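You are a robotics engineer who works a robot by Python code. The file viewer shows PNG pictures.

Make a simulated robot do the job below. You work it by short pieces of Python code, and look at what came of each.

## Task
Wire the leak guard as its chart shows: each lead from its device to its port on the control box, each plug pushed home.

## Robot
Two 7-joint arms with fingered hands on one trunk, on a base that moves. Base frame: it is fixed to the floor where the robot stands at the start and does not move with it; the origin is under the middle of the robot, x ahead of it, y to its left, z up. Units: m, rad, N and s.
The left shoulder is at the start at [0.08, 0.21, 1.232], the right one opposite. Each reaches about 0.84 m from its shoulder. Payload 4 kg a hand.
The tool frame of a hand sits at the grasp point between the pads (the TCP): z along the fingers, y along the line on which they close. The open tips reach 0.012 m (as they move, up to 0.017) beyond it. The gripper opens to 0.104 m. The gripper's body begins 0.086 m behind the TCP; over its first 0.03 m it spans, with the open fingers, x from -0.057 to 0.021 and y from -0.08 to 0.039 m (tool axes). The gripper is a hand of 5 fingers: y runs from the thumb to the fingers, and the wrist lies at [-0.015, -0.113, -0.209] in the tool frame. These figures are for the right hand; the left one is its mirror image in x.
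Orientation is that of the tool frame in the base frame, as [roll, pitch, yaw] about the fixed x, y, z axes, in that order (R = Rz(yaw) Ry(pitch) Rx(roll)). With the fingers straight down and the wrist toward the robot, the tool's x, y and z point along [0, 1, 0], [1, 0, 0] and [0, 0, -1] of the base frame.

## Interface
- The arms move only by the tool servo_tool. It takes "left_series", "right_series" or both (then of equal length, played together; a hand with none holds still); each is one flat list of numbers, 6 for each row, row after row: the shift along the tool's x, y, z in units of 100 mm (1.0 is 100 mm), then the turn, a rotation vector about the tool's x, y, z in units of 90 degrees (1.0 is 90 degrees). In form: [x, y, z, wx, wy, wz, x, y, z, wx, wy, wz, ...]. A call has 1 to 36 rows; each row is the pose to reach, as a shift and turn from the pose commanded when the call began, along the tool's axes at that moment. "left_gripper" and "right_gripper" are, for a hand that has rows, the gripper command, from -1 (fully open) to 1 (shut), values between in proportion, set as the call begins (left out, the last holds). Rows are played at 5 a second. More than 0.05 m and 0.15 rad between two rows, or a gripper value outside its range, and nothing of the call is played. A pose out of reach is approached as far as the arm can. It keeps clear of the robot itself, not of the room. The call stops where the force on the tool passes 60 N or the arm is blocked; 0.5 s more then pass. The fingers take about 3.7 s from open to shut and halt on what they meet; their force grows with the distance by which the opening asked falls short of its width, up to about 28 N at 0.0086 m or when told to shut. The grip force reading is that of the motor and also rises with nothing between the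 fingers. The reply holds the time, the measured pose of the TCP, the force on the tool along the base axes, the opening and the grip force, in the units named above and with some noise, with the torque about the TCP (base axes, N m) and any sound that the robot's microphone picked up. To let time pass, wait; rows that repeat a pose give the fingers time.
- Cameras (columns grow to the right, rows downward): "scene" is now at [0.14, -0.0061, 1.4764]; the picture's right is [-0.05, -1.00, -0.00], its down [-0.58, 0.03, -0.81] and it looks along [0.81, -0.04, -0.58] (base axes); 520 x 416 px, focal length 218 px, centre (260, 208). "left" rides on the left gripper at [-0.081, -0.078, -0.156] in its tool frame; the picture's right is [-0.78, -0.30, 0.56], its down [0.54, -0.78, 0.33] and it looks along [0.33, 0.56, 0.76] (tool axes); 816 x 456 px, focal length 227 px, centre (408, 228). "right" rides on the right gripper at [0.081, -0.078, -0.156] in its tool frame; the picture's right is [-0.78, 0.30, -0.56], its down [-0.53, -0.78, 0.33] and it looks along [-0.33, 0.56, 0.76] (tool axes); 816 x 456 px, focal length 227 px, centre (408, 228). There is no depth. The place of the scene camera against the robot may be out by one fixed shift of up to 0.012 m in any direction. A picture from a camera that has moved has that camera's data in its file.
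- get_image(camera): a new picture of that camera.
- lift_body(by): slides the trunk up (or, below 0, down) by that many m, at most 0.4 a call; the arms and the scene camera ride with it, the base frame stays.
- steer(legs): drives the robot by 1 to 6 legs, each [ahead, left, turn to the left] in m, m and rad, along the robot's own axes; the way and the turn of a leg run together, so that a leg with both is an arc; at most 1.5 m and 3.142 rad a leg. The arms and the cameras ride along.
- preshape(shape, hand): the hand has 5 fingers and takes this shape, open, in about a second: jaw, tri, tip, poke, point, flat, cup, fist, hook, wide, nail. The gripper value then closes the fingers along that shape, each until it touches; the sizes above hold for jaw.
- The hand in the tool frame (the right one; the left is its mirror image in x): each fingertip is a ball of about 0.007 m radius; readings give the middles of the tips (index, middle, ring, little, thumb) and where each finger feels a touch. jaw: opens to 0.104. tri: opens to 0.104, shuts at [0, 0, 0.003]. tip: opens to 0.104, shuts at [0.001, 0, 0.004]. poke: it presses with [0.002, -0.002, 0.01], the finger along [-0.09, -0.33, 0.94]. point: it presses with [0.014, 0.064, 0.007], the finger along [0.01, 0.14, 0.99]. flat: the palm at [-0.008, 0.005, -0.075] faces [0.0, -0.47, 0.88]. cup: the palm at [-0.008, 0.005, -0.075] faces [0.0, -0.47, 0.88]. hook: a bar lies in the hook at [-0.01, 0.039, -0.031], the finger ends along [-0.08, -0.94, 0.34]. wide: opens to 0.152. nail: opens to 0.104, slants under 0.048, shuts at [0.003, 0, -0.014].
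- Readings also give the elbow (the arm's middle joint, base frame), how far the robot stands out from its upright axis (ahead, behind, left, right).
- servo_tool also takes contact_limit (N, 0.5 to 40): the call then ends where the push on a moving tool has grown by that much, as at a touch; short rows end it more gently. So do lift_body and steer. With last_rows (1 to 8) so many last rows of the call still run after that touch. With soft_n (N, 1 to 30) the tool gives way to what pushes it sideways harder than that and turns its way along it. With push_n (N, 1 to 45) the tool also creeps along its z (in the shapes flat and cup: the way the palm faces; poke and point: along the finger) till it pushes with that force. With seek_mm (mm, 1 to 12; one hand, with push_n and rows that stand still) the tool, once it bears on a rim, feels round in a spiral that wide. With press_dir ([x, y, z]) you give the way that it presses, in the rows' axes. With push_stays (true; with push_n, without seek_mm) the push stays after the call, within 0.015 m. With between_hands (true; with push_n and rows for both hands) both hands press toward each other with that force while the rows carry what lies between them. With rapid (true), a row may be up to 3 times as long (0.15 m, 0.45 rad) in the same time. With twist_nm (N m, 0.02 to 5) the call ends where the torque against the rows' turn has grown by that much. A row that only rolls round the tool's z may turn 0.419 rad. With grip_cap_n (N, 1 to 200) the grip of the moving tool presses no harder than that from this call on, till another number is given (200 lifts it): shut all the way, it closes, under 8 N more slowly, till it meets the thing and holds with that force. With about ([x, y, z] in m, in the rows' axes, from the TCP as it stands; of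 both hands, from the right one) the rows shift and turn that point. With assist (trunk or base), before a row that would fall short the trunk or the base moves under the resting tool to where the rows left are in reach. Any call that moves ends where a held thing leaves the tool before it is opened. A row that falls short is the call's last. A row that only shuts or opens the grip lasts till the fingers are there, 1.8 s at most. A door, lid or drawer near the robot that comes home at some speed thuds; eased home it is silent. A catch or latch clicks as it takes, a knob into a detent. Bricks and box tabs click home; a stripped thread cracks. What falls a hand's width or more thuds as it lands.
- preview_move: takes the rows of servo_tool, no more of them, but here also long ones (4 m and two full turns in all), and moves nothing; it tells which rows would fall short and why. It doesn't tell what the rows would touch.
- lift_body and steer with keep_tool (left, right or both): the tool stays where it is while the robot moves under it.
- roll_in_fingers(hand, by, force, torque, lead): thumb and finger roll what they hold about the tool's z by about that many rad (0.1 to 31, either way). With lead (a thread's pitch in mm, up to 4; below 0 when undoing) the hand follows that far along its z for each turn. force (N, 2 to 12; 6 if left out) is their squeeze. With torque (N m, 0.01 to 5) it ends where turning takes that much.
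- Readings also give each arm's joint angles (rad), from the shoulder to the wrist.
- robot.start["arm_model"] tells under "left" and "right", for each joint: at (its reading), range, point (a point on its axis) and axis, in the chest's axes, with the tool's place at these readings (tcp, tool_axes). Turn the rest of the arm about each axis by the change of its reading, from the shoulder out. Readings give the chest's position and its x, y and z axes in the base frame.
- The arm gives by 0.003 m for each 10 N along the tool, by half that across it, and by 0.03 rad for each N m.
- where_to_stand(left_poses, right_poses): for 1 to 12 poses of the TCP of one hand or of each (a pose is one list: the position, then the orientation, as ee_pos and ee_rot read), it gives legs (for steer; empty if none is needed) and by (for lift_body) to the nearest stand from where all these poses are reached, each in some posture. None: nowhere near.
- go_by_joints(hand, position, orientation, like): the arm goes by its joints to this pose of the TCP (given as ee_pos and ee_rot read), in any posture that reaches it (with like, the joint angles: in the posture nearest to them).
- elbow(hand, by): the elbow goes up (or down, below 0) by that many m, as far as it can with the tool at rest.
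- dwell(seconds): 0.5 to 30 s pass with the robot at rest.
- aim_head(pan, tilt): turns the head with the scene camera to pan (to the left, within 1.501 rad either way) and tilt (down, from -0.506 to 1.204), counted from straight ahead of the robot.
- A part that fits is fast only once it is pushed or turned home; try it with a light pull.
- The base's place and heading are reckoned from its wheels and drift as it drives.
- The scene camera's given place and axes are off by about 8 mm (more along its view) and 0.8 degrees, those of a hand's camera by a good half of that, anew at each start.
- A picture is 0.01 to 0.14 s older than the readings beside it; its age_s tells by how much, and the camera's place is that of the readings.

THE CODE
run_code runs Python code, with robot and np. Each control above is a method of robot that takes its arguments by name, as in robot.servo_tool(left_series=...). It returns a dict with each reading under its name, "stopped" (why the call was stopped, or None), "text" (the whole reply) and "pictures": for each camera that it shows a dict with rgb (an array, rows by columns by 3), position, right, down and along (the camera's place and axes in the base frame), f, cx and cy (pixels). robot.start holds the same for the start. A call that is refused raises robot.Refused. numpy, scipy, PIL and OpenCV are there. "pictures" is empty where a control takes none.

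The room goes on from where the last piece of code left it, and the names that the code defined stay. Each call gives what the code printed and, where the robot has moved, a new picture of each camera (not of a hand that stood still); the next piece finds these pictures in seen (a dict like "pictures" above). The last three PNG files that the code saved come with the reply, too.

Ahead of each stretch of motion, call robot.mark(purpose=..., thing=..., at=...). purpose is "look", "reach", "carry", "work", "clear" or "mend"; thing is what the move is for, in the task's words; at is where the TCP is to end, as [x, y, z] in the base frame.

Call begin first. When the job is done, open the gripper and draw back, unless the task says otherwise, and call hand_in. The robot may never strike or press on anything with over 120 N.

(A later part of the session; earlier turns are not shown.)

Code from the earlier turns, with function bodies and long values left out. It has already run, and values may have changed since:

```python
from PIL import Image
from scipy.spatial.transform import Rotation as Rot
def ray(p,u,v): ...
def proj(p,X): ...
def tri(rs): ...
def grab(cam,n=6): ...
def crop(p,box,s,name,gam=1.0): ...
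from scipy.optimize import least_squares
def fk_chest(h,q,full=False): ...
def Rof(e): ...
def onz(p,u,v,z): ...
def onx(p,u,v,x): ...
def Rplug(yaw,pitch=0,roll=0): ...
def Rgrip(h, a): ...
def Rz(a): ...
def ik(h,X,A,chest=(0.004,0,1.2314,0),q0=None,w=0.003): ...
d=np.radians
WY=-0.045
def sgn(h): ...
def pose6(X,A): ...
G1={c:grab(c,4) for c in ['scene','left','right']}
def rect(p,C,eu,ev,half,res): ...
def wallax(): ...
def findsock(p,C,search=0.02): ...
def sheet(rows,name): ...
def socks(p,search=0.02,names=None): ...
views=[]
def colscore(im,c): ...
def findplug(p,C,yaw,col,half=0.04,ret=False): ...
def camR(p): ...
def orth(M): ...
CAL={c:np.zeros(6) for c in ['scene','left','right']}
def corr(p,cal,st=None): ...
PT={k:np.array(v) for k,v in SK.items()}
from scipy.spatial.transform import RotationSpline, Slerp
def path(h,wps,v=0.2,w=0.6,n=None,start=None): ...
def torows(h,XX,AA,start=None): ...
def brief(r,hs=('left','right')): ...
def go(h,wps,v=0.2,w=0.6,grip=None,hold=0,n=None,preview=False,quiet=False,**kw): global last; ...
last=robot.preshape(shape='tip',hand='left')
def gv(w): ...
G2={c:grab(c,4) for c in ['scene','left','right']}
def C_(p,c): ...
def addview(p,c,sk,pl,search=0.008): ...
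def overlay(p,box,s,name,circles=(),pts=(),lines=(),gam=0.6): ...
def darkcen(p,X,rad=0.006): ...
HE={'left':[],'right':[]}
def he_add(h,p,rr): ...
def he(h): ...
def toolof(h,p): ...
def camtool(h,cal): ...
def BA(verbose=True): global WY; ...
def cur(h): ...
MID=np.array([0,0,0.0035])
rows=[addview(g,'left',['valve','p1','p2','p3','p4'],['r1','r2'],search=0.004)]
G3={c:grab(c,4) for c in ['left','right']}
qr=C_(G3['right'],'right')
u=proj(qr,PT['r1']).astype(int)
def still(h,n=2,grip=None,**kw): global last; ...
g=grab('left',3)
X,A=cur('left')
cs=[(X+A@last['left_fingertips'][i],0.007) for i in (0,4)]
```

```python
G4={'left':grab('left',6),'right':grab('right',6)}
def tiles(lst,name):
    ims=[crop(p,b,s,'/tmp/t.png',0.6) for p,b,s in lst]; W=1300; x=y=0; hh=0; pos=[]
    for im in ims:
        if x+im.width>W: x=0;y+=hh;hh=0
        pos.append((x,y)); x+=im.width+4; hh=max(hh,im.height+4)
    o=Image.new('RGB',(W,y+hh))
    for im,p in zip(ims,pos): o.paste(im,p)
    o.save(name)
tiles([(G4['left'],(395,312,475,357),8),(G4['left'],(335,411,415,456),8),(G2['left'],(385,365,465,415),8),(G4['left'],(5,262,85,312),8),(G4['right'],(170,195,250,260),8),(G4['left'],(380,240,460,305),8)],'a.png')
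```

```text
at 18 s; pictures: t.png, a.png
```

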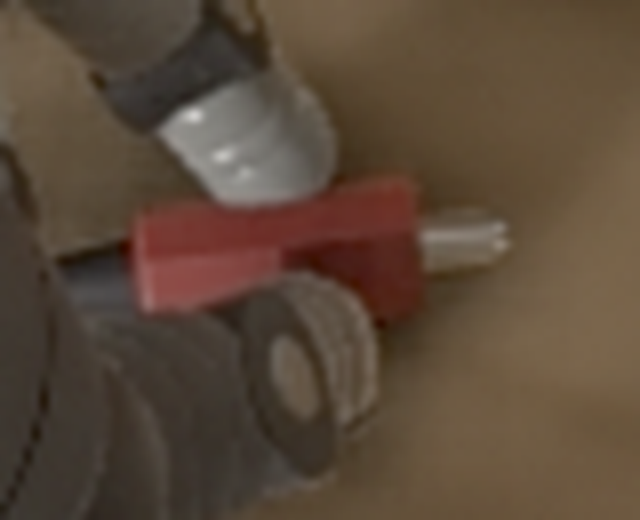

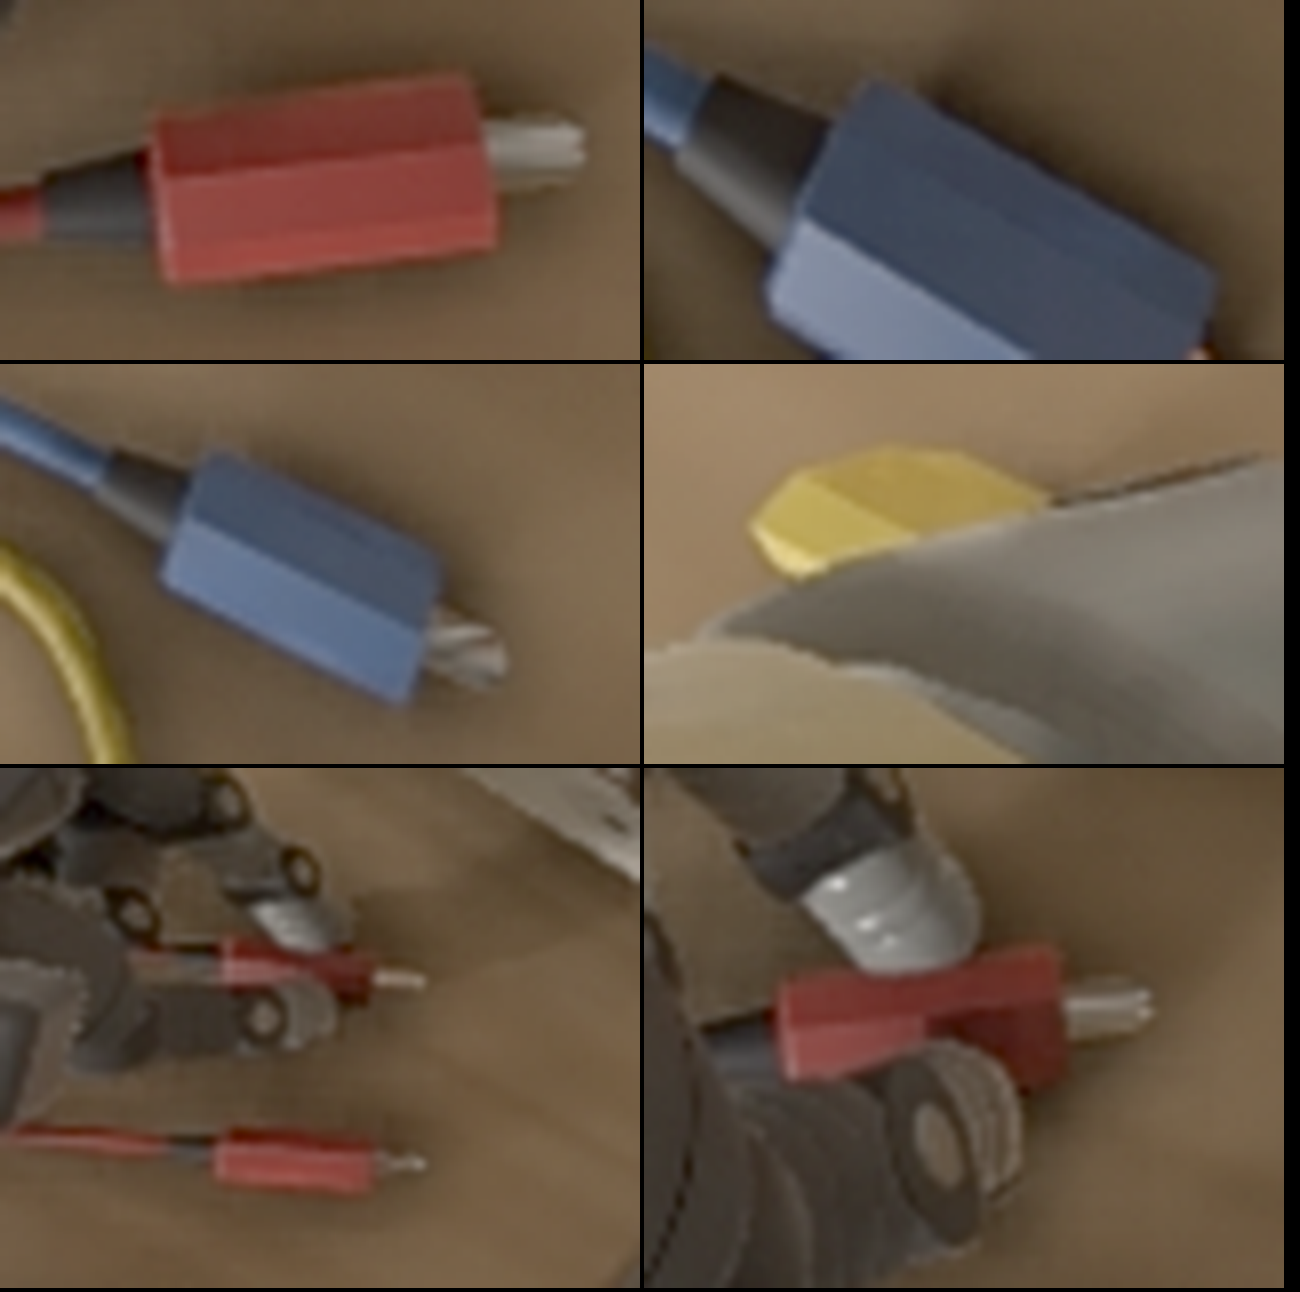

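```python
def crop(p,box,s,name,gam=1.0):
    a=p.get('rgbf',p['rgb'])
    a=np.clip(255*(a/255.)**gam,0,255).astype(np.uint8)
    im=Image.fromarray(a).crop([int(b) for b in box])
    im=im.resize((im.width*s,im.height*s),Image.LANCZOS)
    if name and not name.startswith('/tmp'): im.save(name)
    return im
EXTRA=[('r1',2,0.8875,0.0012)]
BA(False)
X,A=cur('left'); q=C_(G4['left'],'left'); z=PT['r1'][2]
tip=onz(q,380+513/8,240+238/8,z); bk=onz(q,380+135/8,240+265/8,z); fr=onz(q,380+420/8,240+245/8,z)
print(tip,bk,np.degrees(np.arctan2(*(tip-bk)[[1,0]])),np.linalg.norm(tip-bk),np.linalg.norm(tip-fr))
Tt=A.T@(tip-X); Et=A.T@(tip-bk); Et/=np.linalg.norm(Et); print(Tt,Et,A.T@((bk+fr)/2-X))
def frame_in_tool(h,Et):
    e2=np.array([0,-sgn(h),0.]); e2=e2-Et*(e2@Et); e2/=np.linalg.norm(e2); return np.array([Et,e2,np.cross(Et,e2)]).T
def NW(): return np.array([np.cos(WY),np.sin(WY),0])
def sockpose(h,Tt,Et,Xs,gap,roll,pitch=0):
    A=Rplug(WY,pitch,sgn(h)*roll)@frame_in_tool(h,Et).T
    return np.array(Xs)-NW()*gap-A@Tt,A
def mix(A0,A1,t): return Slerp([0,1],Rot.from_matrix([A0,A1]))(t).as_matrix()
for roll in (40,55):
    Xp,Ap=sockpose('left',Tt,Et,PT['p1'],0.018,d(roll))
    wps=[(X+[-0.003,0.004,0.03],A),((X+Xp)/2+[-0.01,0,0.04],mix(A,Ap,0.5)),(Xp,Ap)]
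    XX,AA=go('left',wps,v=0.08,w=0.4,preview=True)
    print(Xp,ik('left',Xp,Ap,(0.193,-0.123,1.232,0),last['left_joint angles']))
```

```text
tip left [0.7711 0.1298]
cal {'scene': array([  5. ,  -6.1,  -2.4,   8.2,   1.3, -10.5]), 'left': array([-2. ,  2.3,  7.4,  2.7,  2.5, -9.1]), 'right': array([ 1.4,  0.1,  8.4,  4.3,  3.5, -3.7])} odo [-0.0027  0.0005  0.0015] WY -0.039176881376481905
valve [0.8039 0.096  0.9496] [1.2 1.  1.6]
sensor [0.8005 0.0111 1.1043] [1.2 0.9 1.5]
siren [ 0.7904 -0.249   1.104 ] [1.1 0.7 1.3]
p1 [ 0.7967 -0.0889  0.9492] [1.1 0.8 1.4]
p2 [ 0.7943 -0.1489  0.9492] [1.1 0.8 1.4]
p3 [ 0.7919 -0.209   0.9492] [1.1 0.7 1.4]
p4 [ 0.7896 -0.2689  0.9492] [1.1 0.7 1.4]
b1 [ 0.6343 -0.2417  0.8888] [1.1 1.  1.6]
b2 [ 0.5878 -0.2668  0.8886] [1.2 1.1 1.5]
r1 [ 0.7423 -0.225   0.8885] [1.1 0.9 1.3]
r2 [ 0.701  -0.2555  0.8886] [1.1 0.9 1.5]
[ 0.7493 -0.2495  0.8885] [ 0.734  -0.2143  0.8885] -66.5162632711232 0.03843132815032941 0.009466167095277962
[-0.0204 -0.006   0.0173] [-0.8161 -0.2318  0.5294] [-0.0008 -0.0004  0.0046]
21 every row is in reach
left fingertips at the last pose, as now bent (base frame): [[0.756, -0.078, 0.945], [0.717, -0.067, 0.992], [0.701, -0.073, 0.994], [0.689, -0.076, 0.996], [0.756, -0.095, 0.958]]
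[ 0.7516 -0.0852  0.952 ] (array([-0.4636,  0.7037,  0.0768,  1.437 , -0.2523, -1.893 ,  2.3589]), np.float64(0.0002825252613159803), array([[ 0.2694,  0.0879,  1.3022],
       [ 0.2696,  0.088 ,  1.2322],
       [ 0.3218,  0.0618,  1.1637],
       [ 0.4296,  0.0063,  0.9911],
       [ 0.4951, -0.0181,  1.0596],
       [ 0.655 , -0.0808,  1.1698],
       [ 0.6751, -0.0749,  1.103 ]]))
23 every row is in reach
left fingertips at the last pose, as now bent (base frame): [[0.756, -0.08, 0.943], [0.718, -0.056, 0.986], [0.702, -0.062, 0.99], [0.689, -0.064, 0.992], [0.756, -0.093, 0.96]]
[ 0.7517 -0.0845  0.9514] (array([-0.2568,  0.6405, -0.0337,  1.5099,  0.1049, -1.832 ,  2.4385]), np.float64(5.565726698382701e-05), array([[ 0.2694,  0.0879,  1.3022],
       [ 0.2696,  0.0879,  1.2322],
       [ 0.3218,  0.0742,  1.1602],
       [ 0.4283,  0.0469,  0.9802],
       [ 0.4943,  0.0262,  1.0496],
       [ 0.6572, -0.0238,  1.1618],
       [ 0.6767, -0.0354,  1.0956]]))
at 18 s; pictures: scene
```

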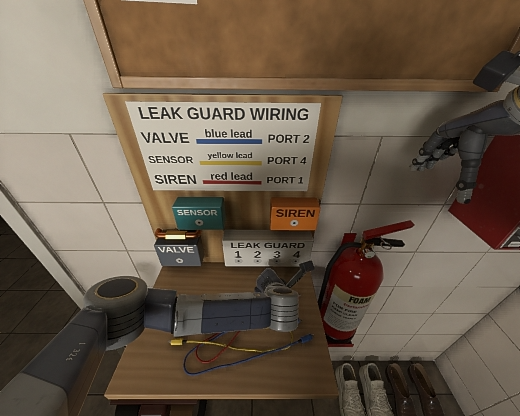

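```python
EXTRA=[('r1',2,0.890,0.002)]
BA(False)
def cambody(h,X,A):
    t,M=he(h); return np.array([X+A@(t+M@[a,b,c]) for a in (-.014,.014) for b in (-.014,.014) for c in (-.028,0.003)])
for roll in (10,20):
    Xp,Ap=sockpose('left',Tt,Et,PT['p1'],0.018,d(roll))
    wps=[(X+[-0.003,0.004,0.03],A),((X+Xp)/2+[-0.01,0,0.04],mix(A,Ap,0.5)),(Xp,Ap),(Xp+NW()*0.03,Ap)]
    XX,AA=go('left',wps,v=0.08,w=0.4,preview=True)
    cb=cambody('left',Xp+NW()*0.028,Ap); print(cb.min(0),cb.max(0))
    print(ik('left',Xp+NW()*0.028,Ap,(0.193,-0.123,1.232,0),[-1.02,1.25,1.5,1.44,-0.92,-1.27,1.46])[:2])
qs=C_(G1['scene'],'scene')
for u in [(172,204),(224,204),(174,229),(223,229),(271,205),(319,205),(271,230),(316,230)]: print(onx(qs,*u,0.795))
```

```text
tip left [0.7663 0.1557]
cal {'scene': array([  6.2,  -7.1,  -4.2,   8.3,   0.9, -10.2]), 'left': array([-1.9,  2. ,  4.5,  2.5,  1.8, -8.9]), 'right': array([ 2.5,  0.7,  6.4,  4.4,  3.2, -3.4])} odo [-0.0024  0.0001  0.0017] WY -0.03919454673804861
valve [0.8024 0.0948 0.9524] [1.4 1.1 2. ]
sensor [0.799  0.0101 1.1068] [1.3 1.  1.8]
siren [ 0.7889 -0.2497  1.1065] [1.3 0.8 1.7]
p1 [ 0.7952 -0.0897  0.9519] [1.2 0.9 1.8]
p2 [ 0.7928 -0.1497  0.9519] [1.2 0.8 1.8]
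p3 [ 0.7904 -0.2096  0.9519] [1.2 0.8 1.8]
p4 [ 0.7881 -0.2695  0.9519] [1.3 0.8 1.8]
b1 [ 0.633  -0.2423  0.8917] [1.3 1.  2. ]
b2 [ 0.5865 -0.2674  0.8915] [1.3 1.1 2. ]
r1 [ 0.7408 -0.2256  0.8915] [1.2 0.9 1.8]
r2 [ 0.6996 -0.256   0.8915] [1.3 0.9 2. ]
21 every row is in reach
left fingertips at the last pose, as now bent (base frame): [[0.784, -0.079, 0.953], [0.745, -0.093, 0.999], [0.729, -0.099, 0.997], [0.717, -0.102, 0.997], [0.785, -0.1, 0.955]]
[ 0.762  -0.1614  1.1325] [ 0.7935 -0.12    1.1733]
(array([-1.0894,  1.1715,  1.2061,  1.0272, -1.6808, -1.4208,  2.1721]), np.float64(2.3225400032453494e-05))
21 every row is in reach
left fingertips at the last pose, as now bent (base frame): [[0.784, -0.079, 0.951], [0.745, -0.084, 0.999], [0.729, -0.091, 0.998], [0.717, -0.094, 0.999], [0.785, -0.1, 0.957]]
[ 0.7634 -0.1241  1.14  ] [ 0.7949 -0.086   1.1776]
(array([-1.0991,  1.2246,  1.3055,  1.1445, -1.5796, -1.3539,  2.0668]), np.float64(1.7569787392248358e-05))
[0.795  0.067  1.1723]
[ 0.795  -0.0634  1.1696]
[0.795  0.0799 1.0896]
[ 0.795  -0.0534  1.0859]
[ 0.795  -0.1841  1.164 ]
[ 0.795  -0.3105  1.1614]
[ 0.795  -0.1873  1.0784]
[ 0.795  -0.3162  1.0748]
at 18 s; pictures: scene
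```

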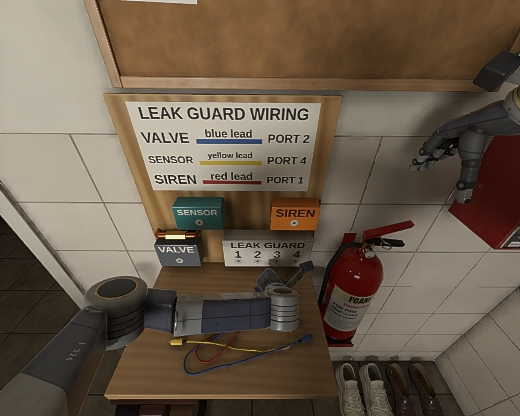

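```python
CMD={}
def go(h,wps,v=0.2,w=0.6,grip=None,hold=1,n=None,preview=False,quiet=False,**kw):
    global last
    st=CMD.get(h) or cur(h)
    XX,AA=path(h,wps,v,w,n,st); rows=torows(h,XX,AA,st); rows+=rows[-6:]*hold
    a={h+'_series':rows}
    if preview: print(len(rows)//6,robot.preview_move(**a)['text']); return XX,AA
    if grip is not None: a[h+'_gripper']=float(grip)
    last=robot.servo_tool(**a,**kw)
    if not quiet or last['stopped']: brief(last,h)
    X,A=cur(h); print('   err mm',((X-XX[-1])*1000).round(1),'deg',np.degrees(Rot.from_matrix(A@AA[-1].T).as_rotvec()).round(2))
    ok=last['stopped'] is None and np.linalg.norm(X-XX[-1])<0.005 and 'push_n' not in kw and 'soft_n' not in kw
    CMD[h]=(XX[-1]*0.6+X*0.4,mix(AA[-1],A,0.4)) if ok else None
    return last
ROLL=d(20)
Xp,Ap=sockpose('left',Tt,Et,PT['p1'],0.018,ROLL)
robot.mark(purpose="carry",thing="red lead's plug to port 1",at=Xp.tolist())
go('left',[(X+[-0.003,0.004,0.03],A),((X+Xp)/2+[-0.01,0,0.035],mix(A,Ap,0.5)),(Xp,Ap)],v=0.07,w=0.35)
def look(h,Tt=None,Et=None,extra=(),n=4,cams=('left','right','scene')):
    G={c:grab(c,n) for c in cams}; X,A=cur(h); pts=list(extra)
    if Tt is not None: pts+=[X+A@Tt,X+A@(Tt-Et*0.038)]
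    ims=[]
    for c in cams:
        q=C_(G[c],c); u=proj(q,X+A@(Tt if Tt is not None else MID)).astype(int); hw=53 if c==h else 32; s=640//(2*hw)
        box=(u[0]-hw,u[1]-hw,u[0]+hw,u[1]+hw); ims.append(overlay(q,box,s,'/tmp/t.bmp',pts=pts)); G[c]['box']=(np.array(box[:2]),s)
    o=Image.new('RGB',(1280,640*((len(ims)+1)//2)))
    for i,(c,im) in enumerate(zip(cams,ims)): o.paste(im,(640*(i%2),640*(i//2))); G[c]['off']=np.array((640*(i%2),640*(i//2)))
    o.save('a.png'); return G
def px(G,c,u,v): return G[c]['box'][0]+(np.array([u,v])-G[c]['off'])/G[c]['box'][1]
G5=look('left',Tt,Et,[PT['p1']])
```

```text
stopped: None clock 23.0
left [0.7514, -0.0873, 0.956] [-2.765, 0.461, -2.756] F [0.1, -0.7, -0.6] M [-0.01, 0.02, 0.0] w 0.0068 g 12.9 
   q [0.035, 1.159, -1.255, 1.278, 0.581, -1.953, 3.021] elb [0.5389, 0.1165, 1.1066] chest z 1.232 
   tips [[-0.0008, 0.0098, 0.0043], [0.0093, -0.0027, -0.0594], [0.0245, -0.0052, -0.0646], [0.0365, -0.0056, -0.0708], [0.0001, -0.012, 0.0025]]
   left_touch : [[-0.0004, 0.0059, 0.0047], None, None, None, [0.001, -0.0073, 0.0042]]
   left joints allow a turn about the tool's z of : [6.283, -0.175]
   err mm [ 1.3 -1.6 -0.7] deg [ 0.15 -0.01  0.06]
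at 23 s; pictures: scene, left, a.png
```

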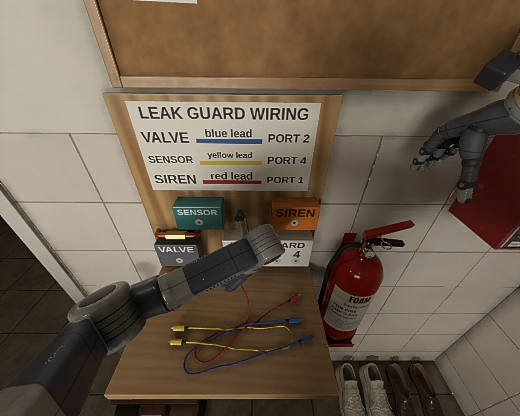

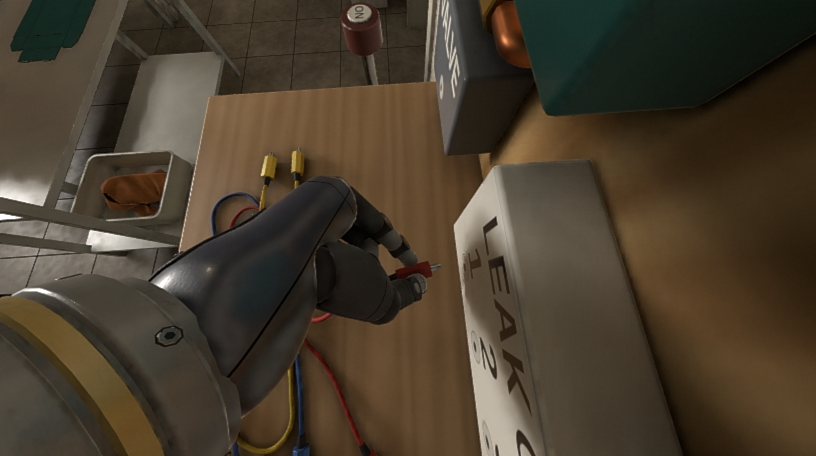

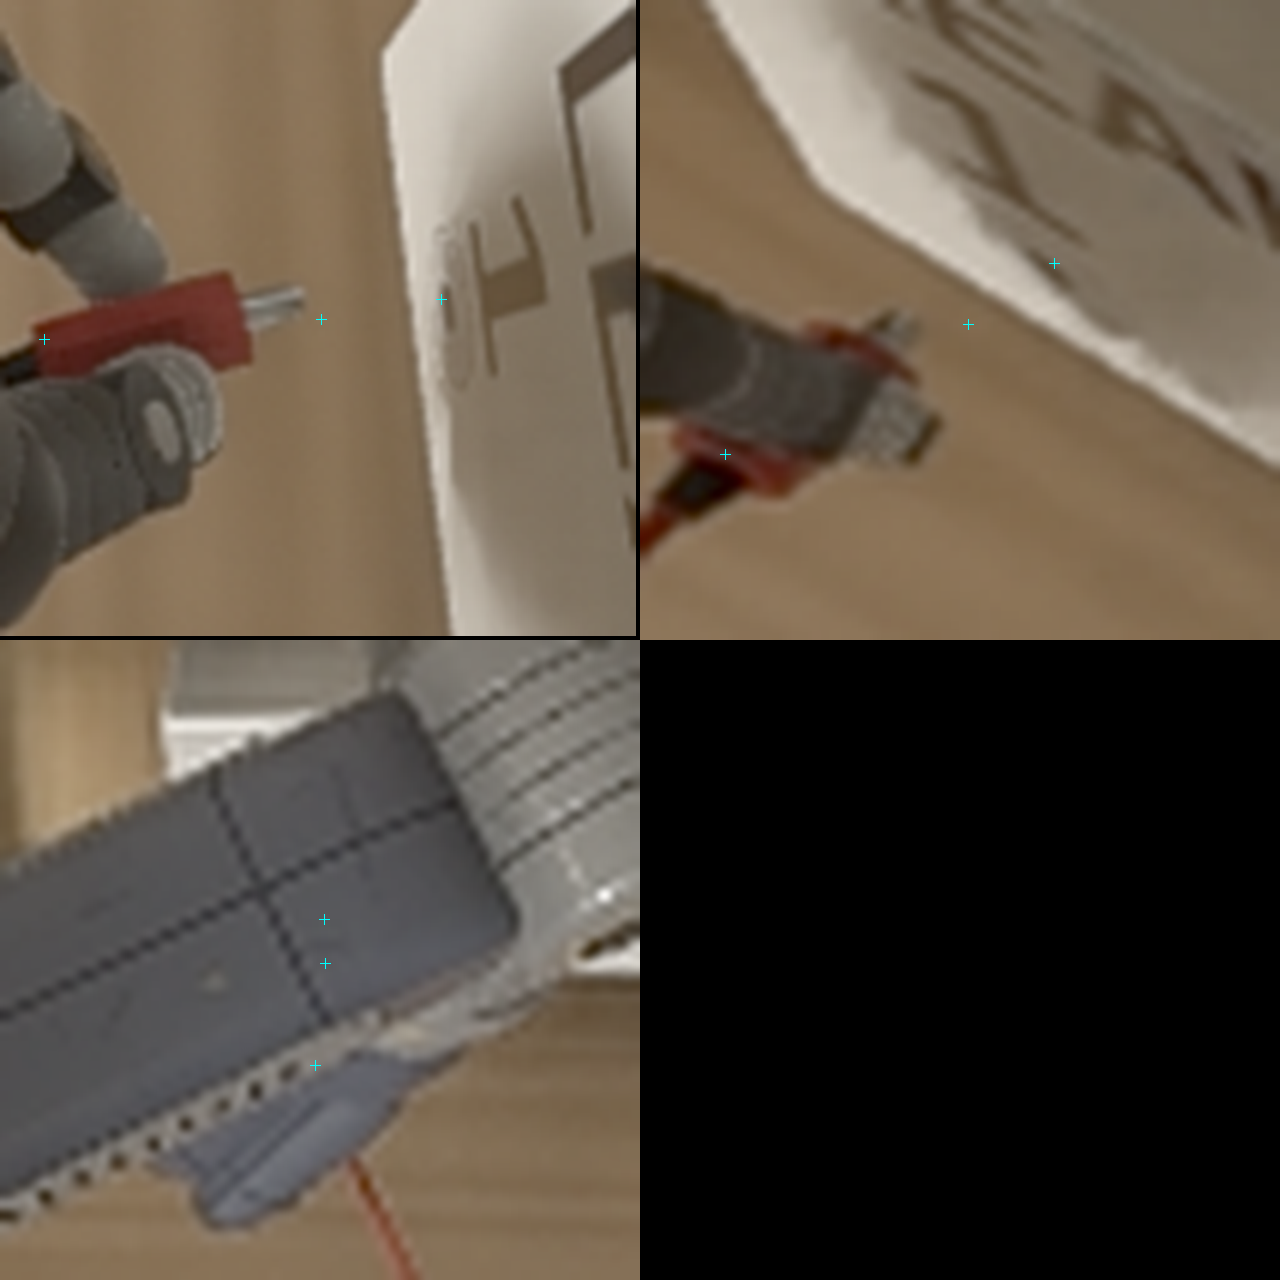

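```python
tiles([(G5['left'],(380,245,445,295),10),(G5['left'],(445,245,485,295),10),(G5['left'],(455,325,495,370),10),(G5['left'],(425,65,465,110),10),(G5['left'],(465,411,505,456),10),(G5['right'],(98,125,153,170),16)],'a.png')
print(G5['right']['box'],G5['left']['box'])
```

```text
(array([103, 112]), 10) (array([390, 216]), 6)
at 23 s; pictures: a.png
```

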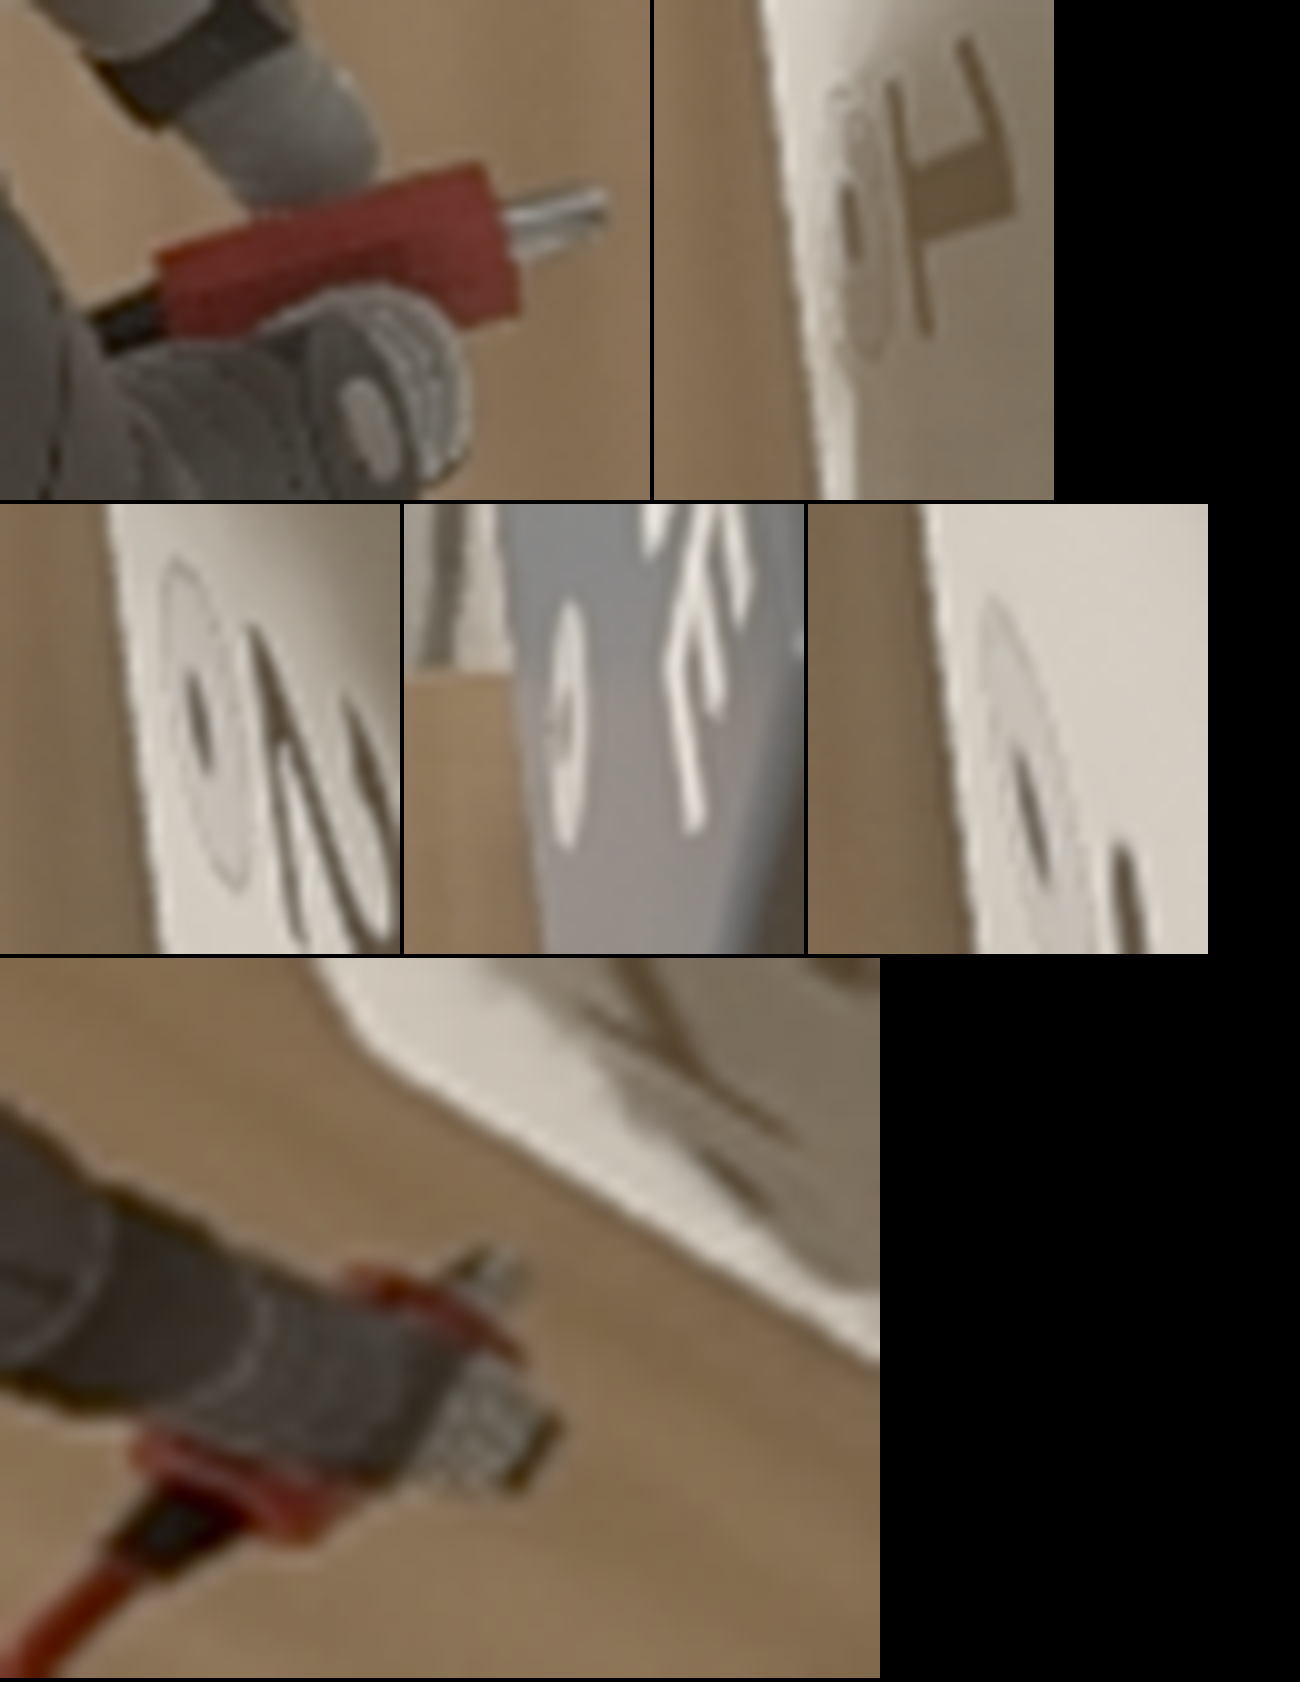

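```python
views.append(dict(cam='left',p=G5['left'],stand=1,obs={'p1':np.array([464.7,267.2]),'p2':np.array([475.0,347.1]),'valve':np.array([440.7,87.0]),'p3':np.array([487.4,442.6])}))
views.append(dict(cam='right',p=G5['right'],stand=1,obs={'p1':np.array([144.1,139.0])}))
o,row=socks(C_(G5['right'],'right'),0.005,['siren','p2','p3','p4']); views[-1]['obs'].update(o); sheet([row],'b.png')
BA(True)
LEN={'tip':0,'front':0.0095,'mid':0.0238,'rear':0.038,'relief':0.047}
def fitplug(obs,X,A,T0,E0,touch=None,sE=0.3):
    F=frame_in_tool('left',E0)
    def un(x):
        E=F@np.array([1,x[3],x[4]]); return x[:3],E/np.linalg.norm(E)
    def f(x):
        T_,E=un(x); res=[(proj(q,X+A@(T_-E*LEN[k]*(1+x[5])))-u)/sg for q,k,u,sg in obs]
        res.append(x[3:5]/sE); res.append([x[5]/0.02])
        if touch is not None: res.append([(T_-E*((T_-touch)@E)-touch)[1]/0.001])
        return np.concatenate(res)
    r_=least_squares(f,np.r_[T0,0,0,0],x_scale=[.001]*3+[.03]*3); sd=np.sqrt(np.diag(np.linalg.inv(r_.jac.T@r_.jac)))
    T_,E=un(r_.x); Ew=A@E
    print('T',T_,'E',E,'sd',sd,'scale',r_.x[5].round(3),'res',r_.fun.round(1)); print('tip',X+A@T_,'yaw',np.degrees(np.arctan2(Ew[1],Ew[0])-WY).round(1),'pitch',np.degrees(np.arcsin(Ew[2])).round(1),'mid in tool',T_-E*0.0238)
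    return T_,E
def tmid(h):
    t=last.get(h+'_touch'); return None if (not t or t[0] is None or t[4] is None) else (np.array(t[0])+t[4])/2
ql,qr=views[-2]['q'],views[-1]['q']; X,A=cur('left')
obs=[(ql,'tip',(441.2,265.7),0.4),(ql,'front',(430.3,268.7),0.3),(ql,'rear',(397.3,277.0),0.6),(qr,'tip',(130.0,143.6),0.6),(qr,'rear',(111.9,157.6),0.5),(qr,'relief',(106.4,163.1),0.5)]
T1,E1=fitplug(obs,X,A,Tt,Et,tmid('left')); print(tmid('left'))
```

```text
scene 0 rms 0.07 worst b1 [ 0.  -0.1 -0.  -0.4  0.1 -0.3]
left 0 rms 0.11 worst b1 [ 0.1  0.   0.1 -0.2 -0.8  0.5]
right 0 rms 0.08 worst b2 [-0.1  0.  -0.1  0.2  0.7 -0. ]
scene 1 rms 0.09 worst r2 [ 0.   0.   0.   0.1 -0.2  0.1]
left 1 rms 0.16 worst b2 [ 0.1 -0.1 -0.1  0.   0.  -0.2]
right 1 rms 0.23 worst b1 [-0.  -0.1 -0.  -0.3 -0.   0.4]
left 1 rms 0.24 worst b1 [ 0.1  0.2 -0.4 -0.2  0.3 -0.3]
scene 1 rms 0.05 worst b2 [-0.   0.   0.   0.2  0.   0.2]
left 1 rms 0.16 worst r1 [-0.1 -0.3 -0.   0.   0.2 -0.2]
left 1 rms 0.18 worst p3 [-0.1  0.1  0.4  0.2  0.1  0.1]
right 1 rms 0.09 worst p2 [ 0.2  0.   0.1  0.  -0.8 -0.2]
tip left [0.5618 0.5661]
cal {'scene': array([  6.2,  -7.6,  -2.7,   7.5,   0.4, -11.6]), 'left': array([-1.8,  1.2,  5.3,  0.8,  1.8, -9.9]), 'right': array([ 2.4, -1. ,  7.2,  3.6,  3.7, -4.8])} odo [-0.0026 -0.0002  0.0018] WY -0.03798952993035686
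valve [0.803  0.0948 0.9515] [0.6 0.5 1.5]
sensor [0.7997 0.0102 1.1061] [0.6 0.5 1.3]
siren [ 0.7899 -0.2495  1.106 ] [0.8 0.4 1.1]
p1 [ 0.796  -0.0898  0.9512] [0.6 0.4 1.3]
p2 [ 0.7936 -0.1496  0.9513] [0.6 0.4 1.2]
p3 [ 0.7913 -0.2095  0.9512] [0.7 0.4 1.2]
p4 [ 0.7891 -0.2694  0.9513] [0.8 0.4 1.2]
b1 [ 0.6338 -0.2425  0.8914] [0.7 0.6 1.5]
b2 [ 0.5875 -0.2676  0.8913] [0.8 0.7 1.5]
r1 [ 0.7416 -0.2257  0.8911] [0.8 0.5 1.3]
r2 [ 0.7005 -0.2561  0.8911] [0.8 0.5 1.5]
T [-0.0211 -0.0029  0.014 ] E [-0.8645 -0.0633  0.4987] sd [0.0005 0.0007 0.0013 0.0276 0.0418 0.0111] scale -0.022 res [ 0.1  0.1 -0.  -0.5 -0.5  0.1  1.1 -0.5 -0.8  2.   0.5 -1.3  0.6  0.2 -1.1 -0.7]
tip [ 0.7769 -0.0868  0.9533] yaw 10.2 pitch -0.5 mid in tool [-0.0006 -0.0014  0.0021]
[ 0.0003 -0.0007  0.0044]
at 23 s; pictures: b.png
```

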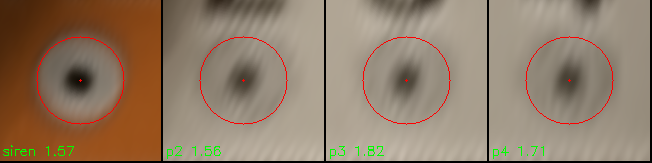

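```python
Tt,Et=T1,E1
Xp,Ap=sockpose('left',Tt,Et,PT['p1'],0.004,d(24))
robot.mark(purpose="carry",thing="red lead's plug to port 1",at=Xp.tolist())
go('left',[(Xp,Ap)],v=0.03,w=0.25)
def plugwire(X,A,T_,E,q):
    tip=X+A@T_; e=A@E; v=tip-q['position']; n=np.cross(e,v); n/=np.linalg.norm(n)
    pr=[(0,0),(0.0015,0.0022),(0.0095,0.0022),(0.0095,0.007),(0.0375,0.007),(0.0375,0.004),(0.0465,0.0028)]
    return [[tip-e*a+n*b*s for a,b in pr] for s in (1,-1)]
def ring(C,rad):
    eu,ev=wallax(); return [C+rad*(eu*np.cos(t)+ev*np.sin(t)) for t in np.linspace(0,6.2832,30)]
def show(G,h,Tt=None,Et=None,extra=(),wire=True):
    X,A=cur(h); ims=[]; cams=list(G)
    for c in cams:
        q=G[c].get('q') or C_(G[c],c); Cc=X+A@(Tt-Et*0.012 if Tt is not None else MID); u=proj(q,Cc).astype(int); hw=40 if c==h else 26; s=640//(2*hw)
        box=(u[0]-hw,u[1]-hw,u[0]+hw,u[1]+hw); G[c]['box']=(np.array(box[:2]),s)
        ims.append(crop(q,box,s,None,0.6))
        ims.append(overlay(q,box,s,'/tmp/t.bmp',pts=list(extra),lines=plugwire(X,A,Tt,Et,q) if Tt is not None else ()))
    o=Image.new('RGB',(1280,640*len(cams)))
    for i,im in enumerate(ims): o.paste(im,(640*(i%2),640*(i//2)))
    for i,c in enumerate(cams): G[c]['off']=np.array((0,640*i))
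    o.save('a.png')
def look(h,Tt=None,Et=None,extra=(),n=5,cams=('left','right')):
    G={c:grab(c,n) for c in cams}; show(G,h,Tt,Et,extra); return G
G6=look('left',Tt,Et,[PT['p1']]); X,A=cur('left'); print(X+A@Tt-PT['p1'])
```

```text
stopped: None clock 24.4
left [0.7667, -0.0869, 0.9524] [-2.676, 0.446, -2.892] F [-0.1, -0.5, 0.1] M [0.0, 0.01, 0.01] w 0.0068 g 12.2 
   q [0.143, 1.138, -1.26, 1.349, 0.585, -1.806, 2.85] elb [0.5319, 0.1506, 1.1005] chest z 1.232 
   tips [[-0.0008, 0.0098, 0.0043], [0.0093, -0.0027, -0.0594], [0.0245, -0.0052, -0.0646], [0.0365, -0.0056, -0.0708], [0.0001, -0.012, 0.0025]]
   left_touch : [[-0.0004, 0.0061, 0.0054], None, None, None, [0.0008, -0.0067, 0.0031]]
   left joints allow a turn about the tool's z of : [2.618, -0.698]
   err mm [-0.2  0.6  1.6] deg [0.15 0.26 0.16]
[-0.0042  0.0008  0.0014]
at 25 s; pictures: scene, left, a.png
```

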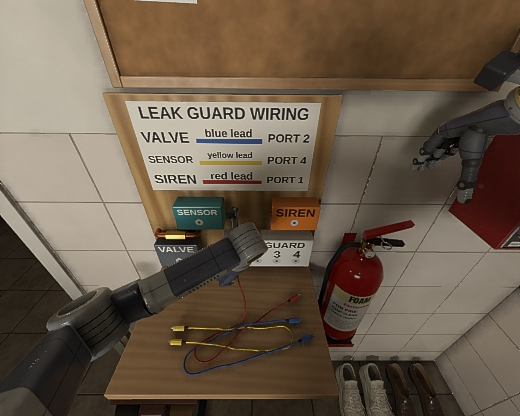

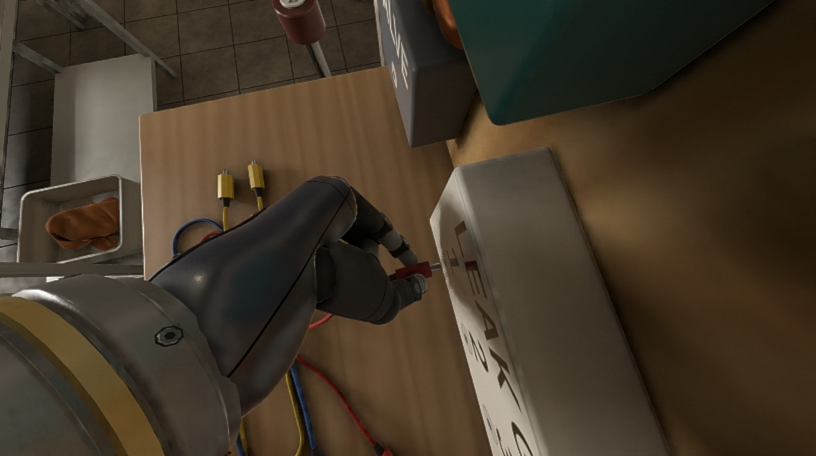

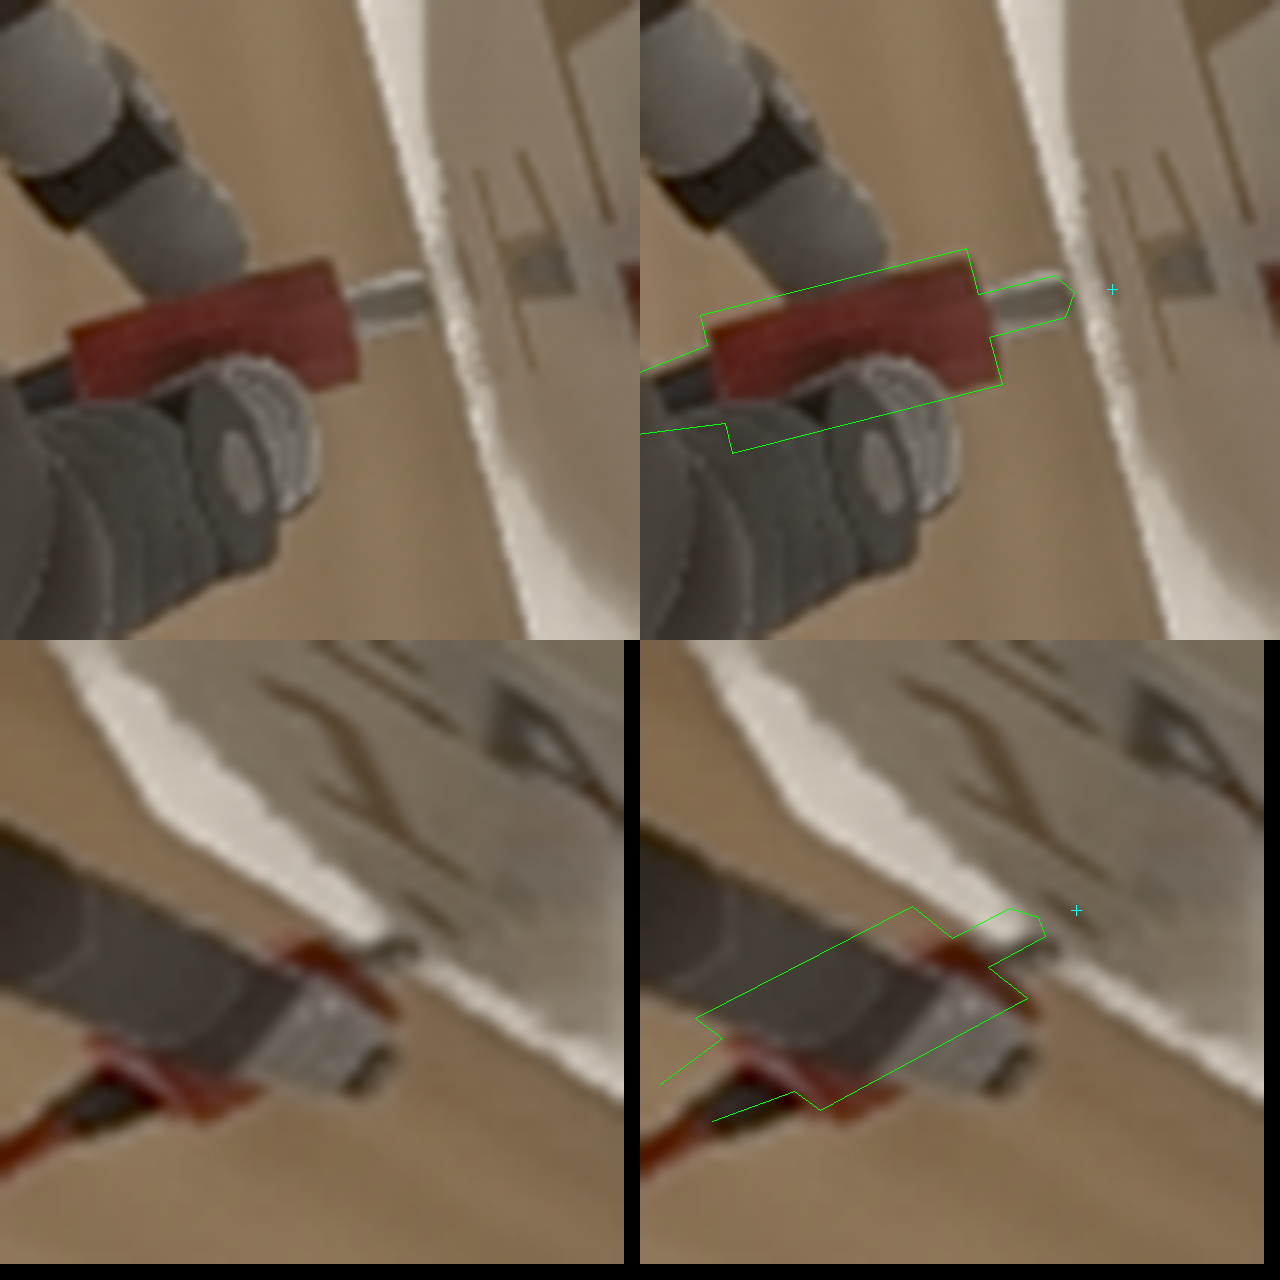

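```python
for G in (G1,G2,G3,G4,G5,G6): print(G['right']['position'],Rot.from_matrix(orth(camR(G['right']))).as_rotvec())
for G in (G3,G4): print(G['left']['position'],Rot.from_matrix(orth(camR(G['left']))).as_rotvec())
print(np.array([x[0] for x in HE['left']]))
print(np.array([Rot.from_matrix(x[1]).as_rotvec() for x in HE['left']]))
tiles([(G6['left'],(425,240,475,290),12),(G6['left'],(445,315,495,365),12),(G6['left'],(465,390,515,440),12),(G6['left'],(370,50,420,100),12)],'a.png')
q=C_(G6['left'],'left')
for k in ['p1','p2','p3','valve']: print(proj(q,PT[k]))
```

```text
[ 0.5913 -0.3895  1.4531] [-2.5307  1.5166 -1.0793]
[ 0.5908 -0.3895  1.4532] [-2.5302  1.5166 -1.0802]
[ 0.591  -0.3896  1.4531] [-2.5303  1.5167 -1.0798]
[ 0.5898 -0.3889  1.4537] [ 2.5309 -1.5144  1.0806]
[ 0.5899 -0.3891  1.4537] [ 2.5309 -1.5143  1.0808]
[ 0.59   -0.3892  1.4536] [ 2.531  -1.5146  1.0803]
[ 0.6676 -0.2575  1.0672] [-2.1077  1.5061 -0.4193]
[ 0.6672 -0.2575  1.0672] [-2.1071  1.5058 -0.4194]
[[-0.0819 -0.0774 -0.1543]
 [-0.0805 -0.0771 -0.1566]
 [-0.0821 -0.0758 -0.1564]
 [-0.0821 -0.0758 -0.1564]
 [-0.0816 -0.0769 -0.1556]
 [-0.0819 -0.0763 -0.1567]
 [-0.0812 -0.0765 -0.1558]
 [-0.0812 -0.0766 -0.1557]
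 [-0.0801 -0.0772 -0.1545]
 [-0.0821 -0.0769 -0.1571]]
[[-0.6744 -0.6724 -2.5037]
 [-0.6731 -0.6731 -2.5061]
 [-0.6754 -0.6708 -2.5083]
 [-0.6754 -0.6708 -2.5083]
 [-0.6732 -0.6728 -2.5077]
 [-0.6727 -0.673  -2.5096]
 [-0.6736 -0.67   -2.5091]
 [-0.6737 -0.6707 -2.5087]
 [-0.6715 -0.6699 -2.5077]
 [-0.6754 -0.6736 -2.5058]]
[446.1137 265.1794]
[466.9261 341.1424]
[490.504  426.9944]
[394.454   77.3518]
at 25 s; pictures: a.png
```

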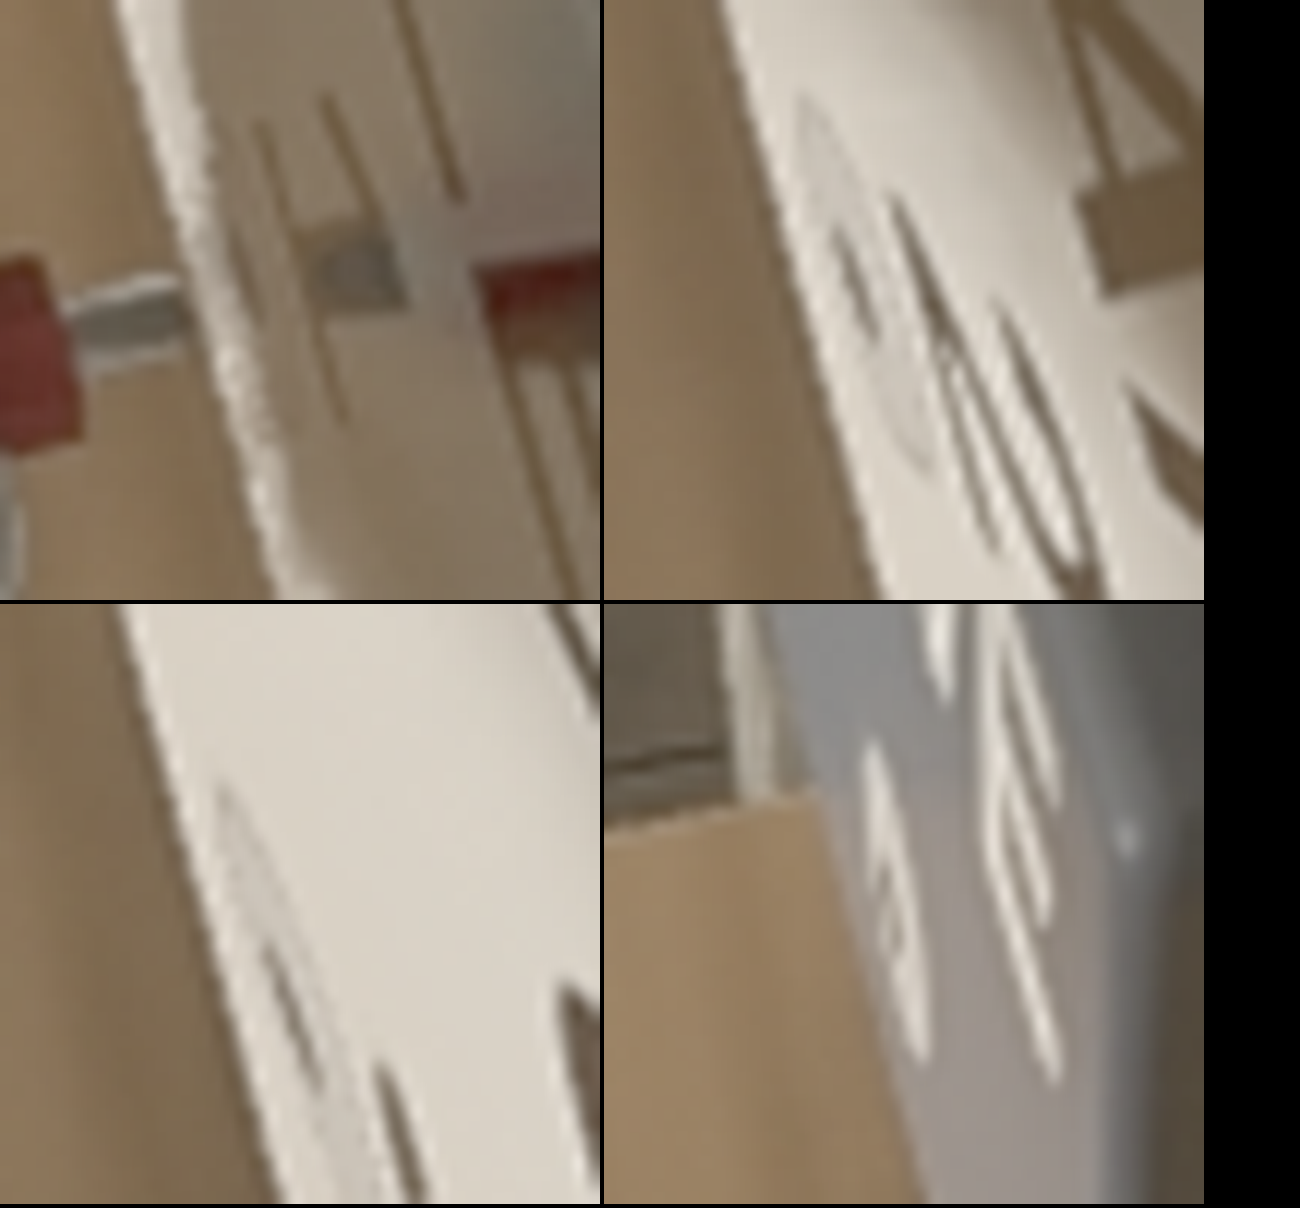

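```python
def resect(p,c,obs,sp=0.0012,sr=0.003):
    ks=list(obs); Xs=np.array([PT[k] for k in ks]); U=np.array([obs[k] for k in ks])
    f=lambda e: np.r_[((proj(corr(p,CAL[c],e),Xs)-U)/0.3).ravel(),e/np.array([sp]*3+[sr]*3)]
    r_=least_squares(f,np.zeros(6),x_scale=0.001,loss='soft_l1',f_scale=2); print('resect',c,(r_.x*1000).round(1),(r_.fun[:-6]*0.3).round(1))
    return corr(p,CAL[c],r_.x)
def tool_from_q(h,q):
    ct=camtool(h,CAL[h]); A=camR(q)@camR(ct).T; return q['position']-A@ct['position'],A
ob={'p1':(445.4,262.7),'p2':(466.0,338.6),'p3':(489.5,424.5),'valve':(393.7,74.9)}
ql=resect(G6['left'],'left',ob)
o,row=socks(C_(G6['right'],'right'),0.005,['siren','p2','p3','p4']); o['p1']=px(G6,'right',432,912); qr=resect(G6['right'],'right',o)
Xt,At=tool_from_q('left',ql); print(Xt-cur('left')[0])
LEN={'tip':0,'front':0.0095,'mid':0.023,'rear':0.0365,'relief':0.0455}
obs=[(ql,'tip',(441.2,265.7),0.4),(ql,'front',(430.3,268.7),0.3),(ql,'rear',(397.3,277.0),0.6),(qr,'tip',px(G6,'right',420,943),0.6),(qr,'rear',px(G6,'right',143,1078),0.5),(qr,'relief',px(G6,'right',66,1120),0.5)]
T1,E1=fitplug(obs,Xt,At,Tt,Et,tmid('left')); print(tmid('left'),Xt+At@T1-PT['p1'],Xt+At@Tt-PT['p1'])
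```

```text
resect left [ 0.1 -1.8 -0.6 -1.2 -0.1  0.2] [-0.1  0.1  0.   0.1  0.  -0.1  0.  -0. ]
resect right [ 0.3 -0.2  0.   0.2 -0.5 -0.1] [ 0.1  0.   0.1 -0.1 -0.  -0.1 -0.  -0.  -0.1  0.1]
[ 0.0001 -0.002  -0.0006]
T [-0.0205 -0.0022  0.0161] E [-0.8453 -0.0533  0.5315] sd [0.0005 0.0006 0.0011 0.0252 0.0358 0.0112] scale 0.017 res [ 0.3  0.3 -0.8 -0.2  0.3 -0.4  0.3 -0.3  0.   0.3  0.5 -0.5  0.  -0.1  0.9 -0.7]
tip [ 0.7923 -0.0912  0.9498] yaw -0.2 pitch -2.5 mid in tool [-0.0004 -0.001   0.0035]
[ 0.0002 -0.0003  0.0043] [-0.0037 -0.0015 -0.0014] [-0.0041 -0.0012  0.0008]
at 25 s; pictures: none, as the robot has not moved
```

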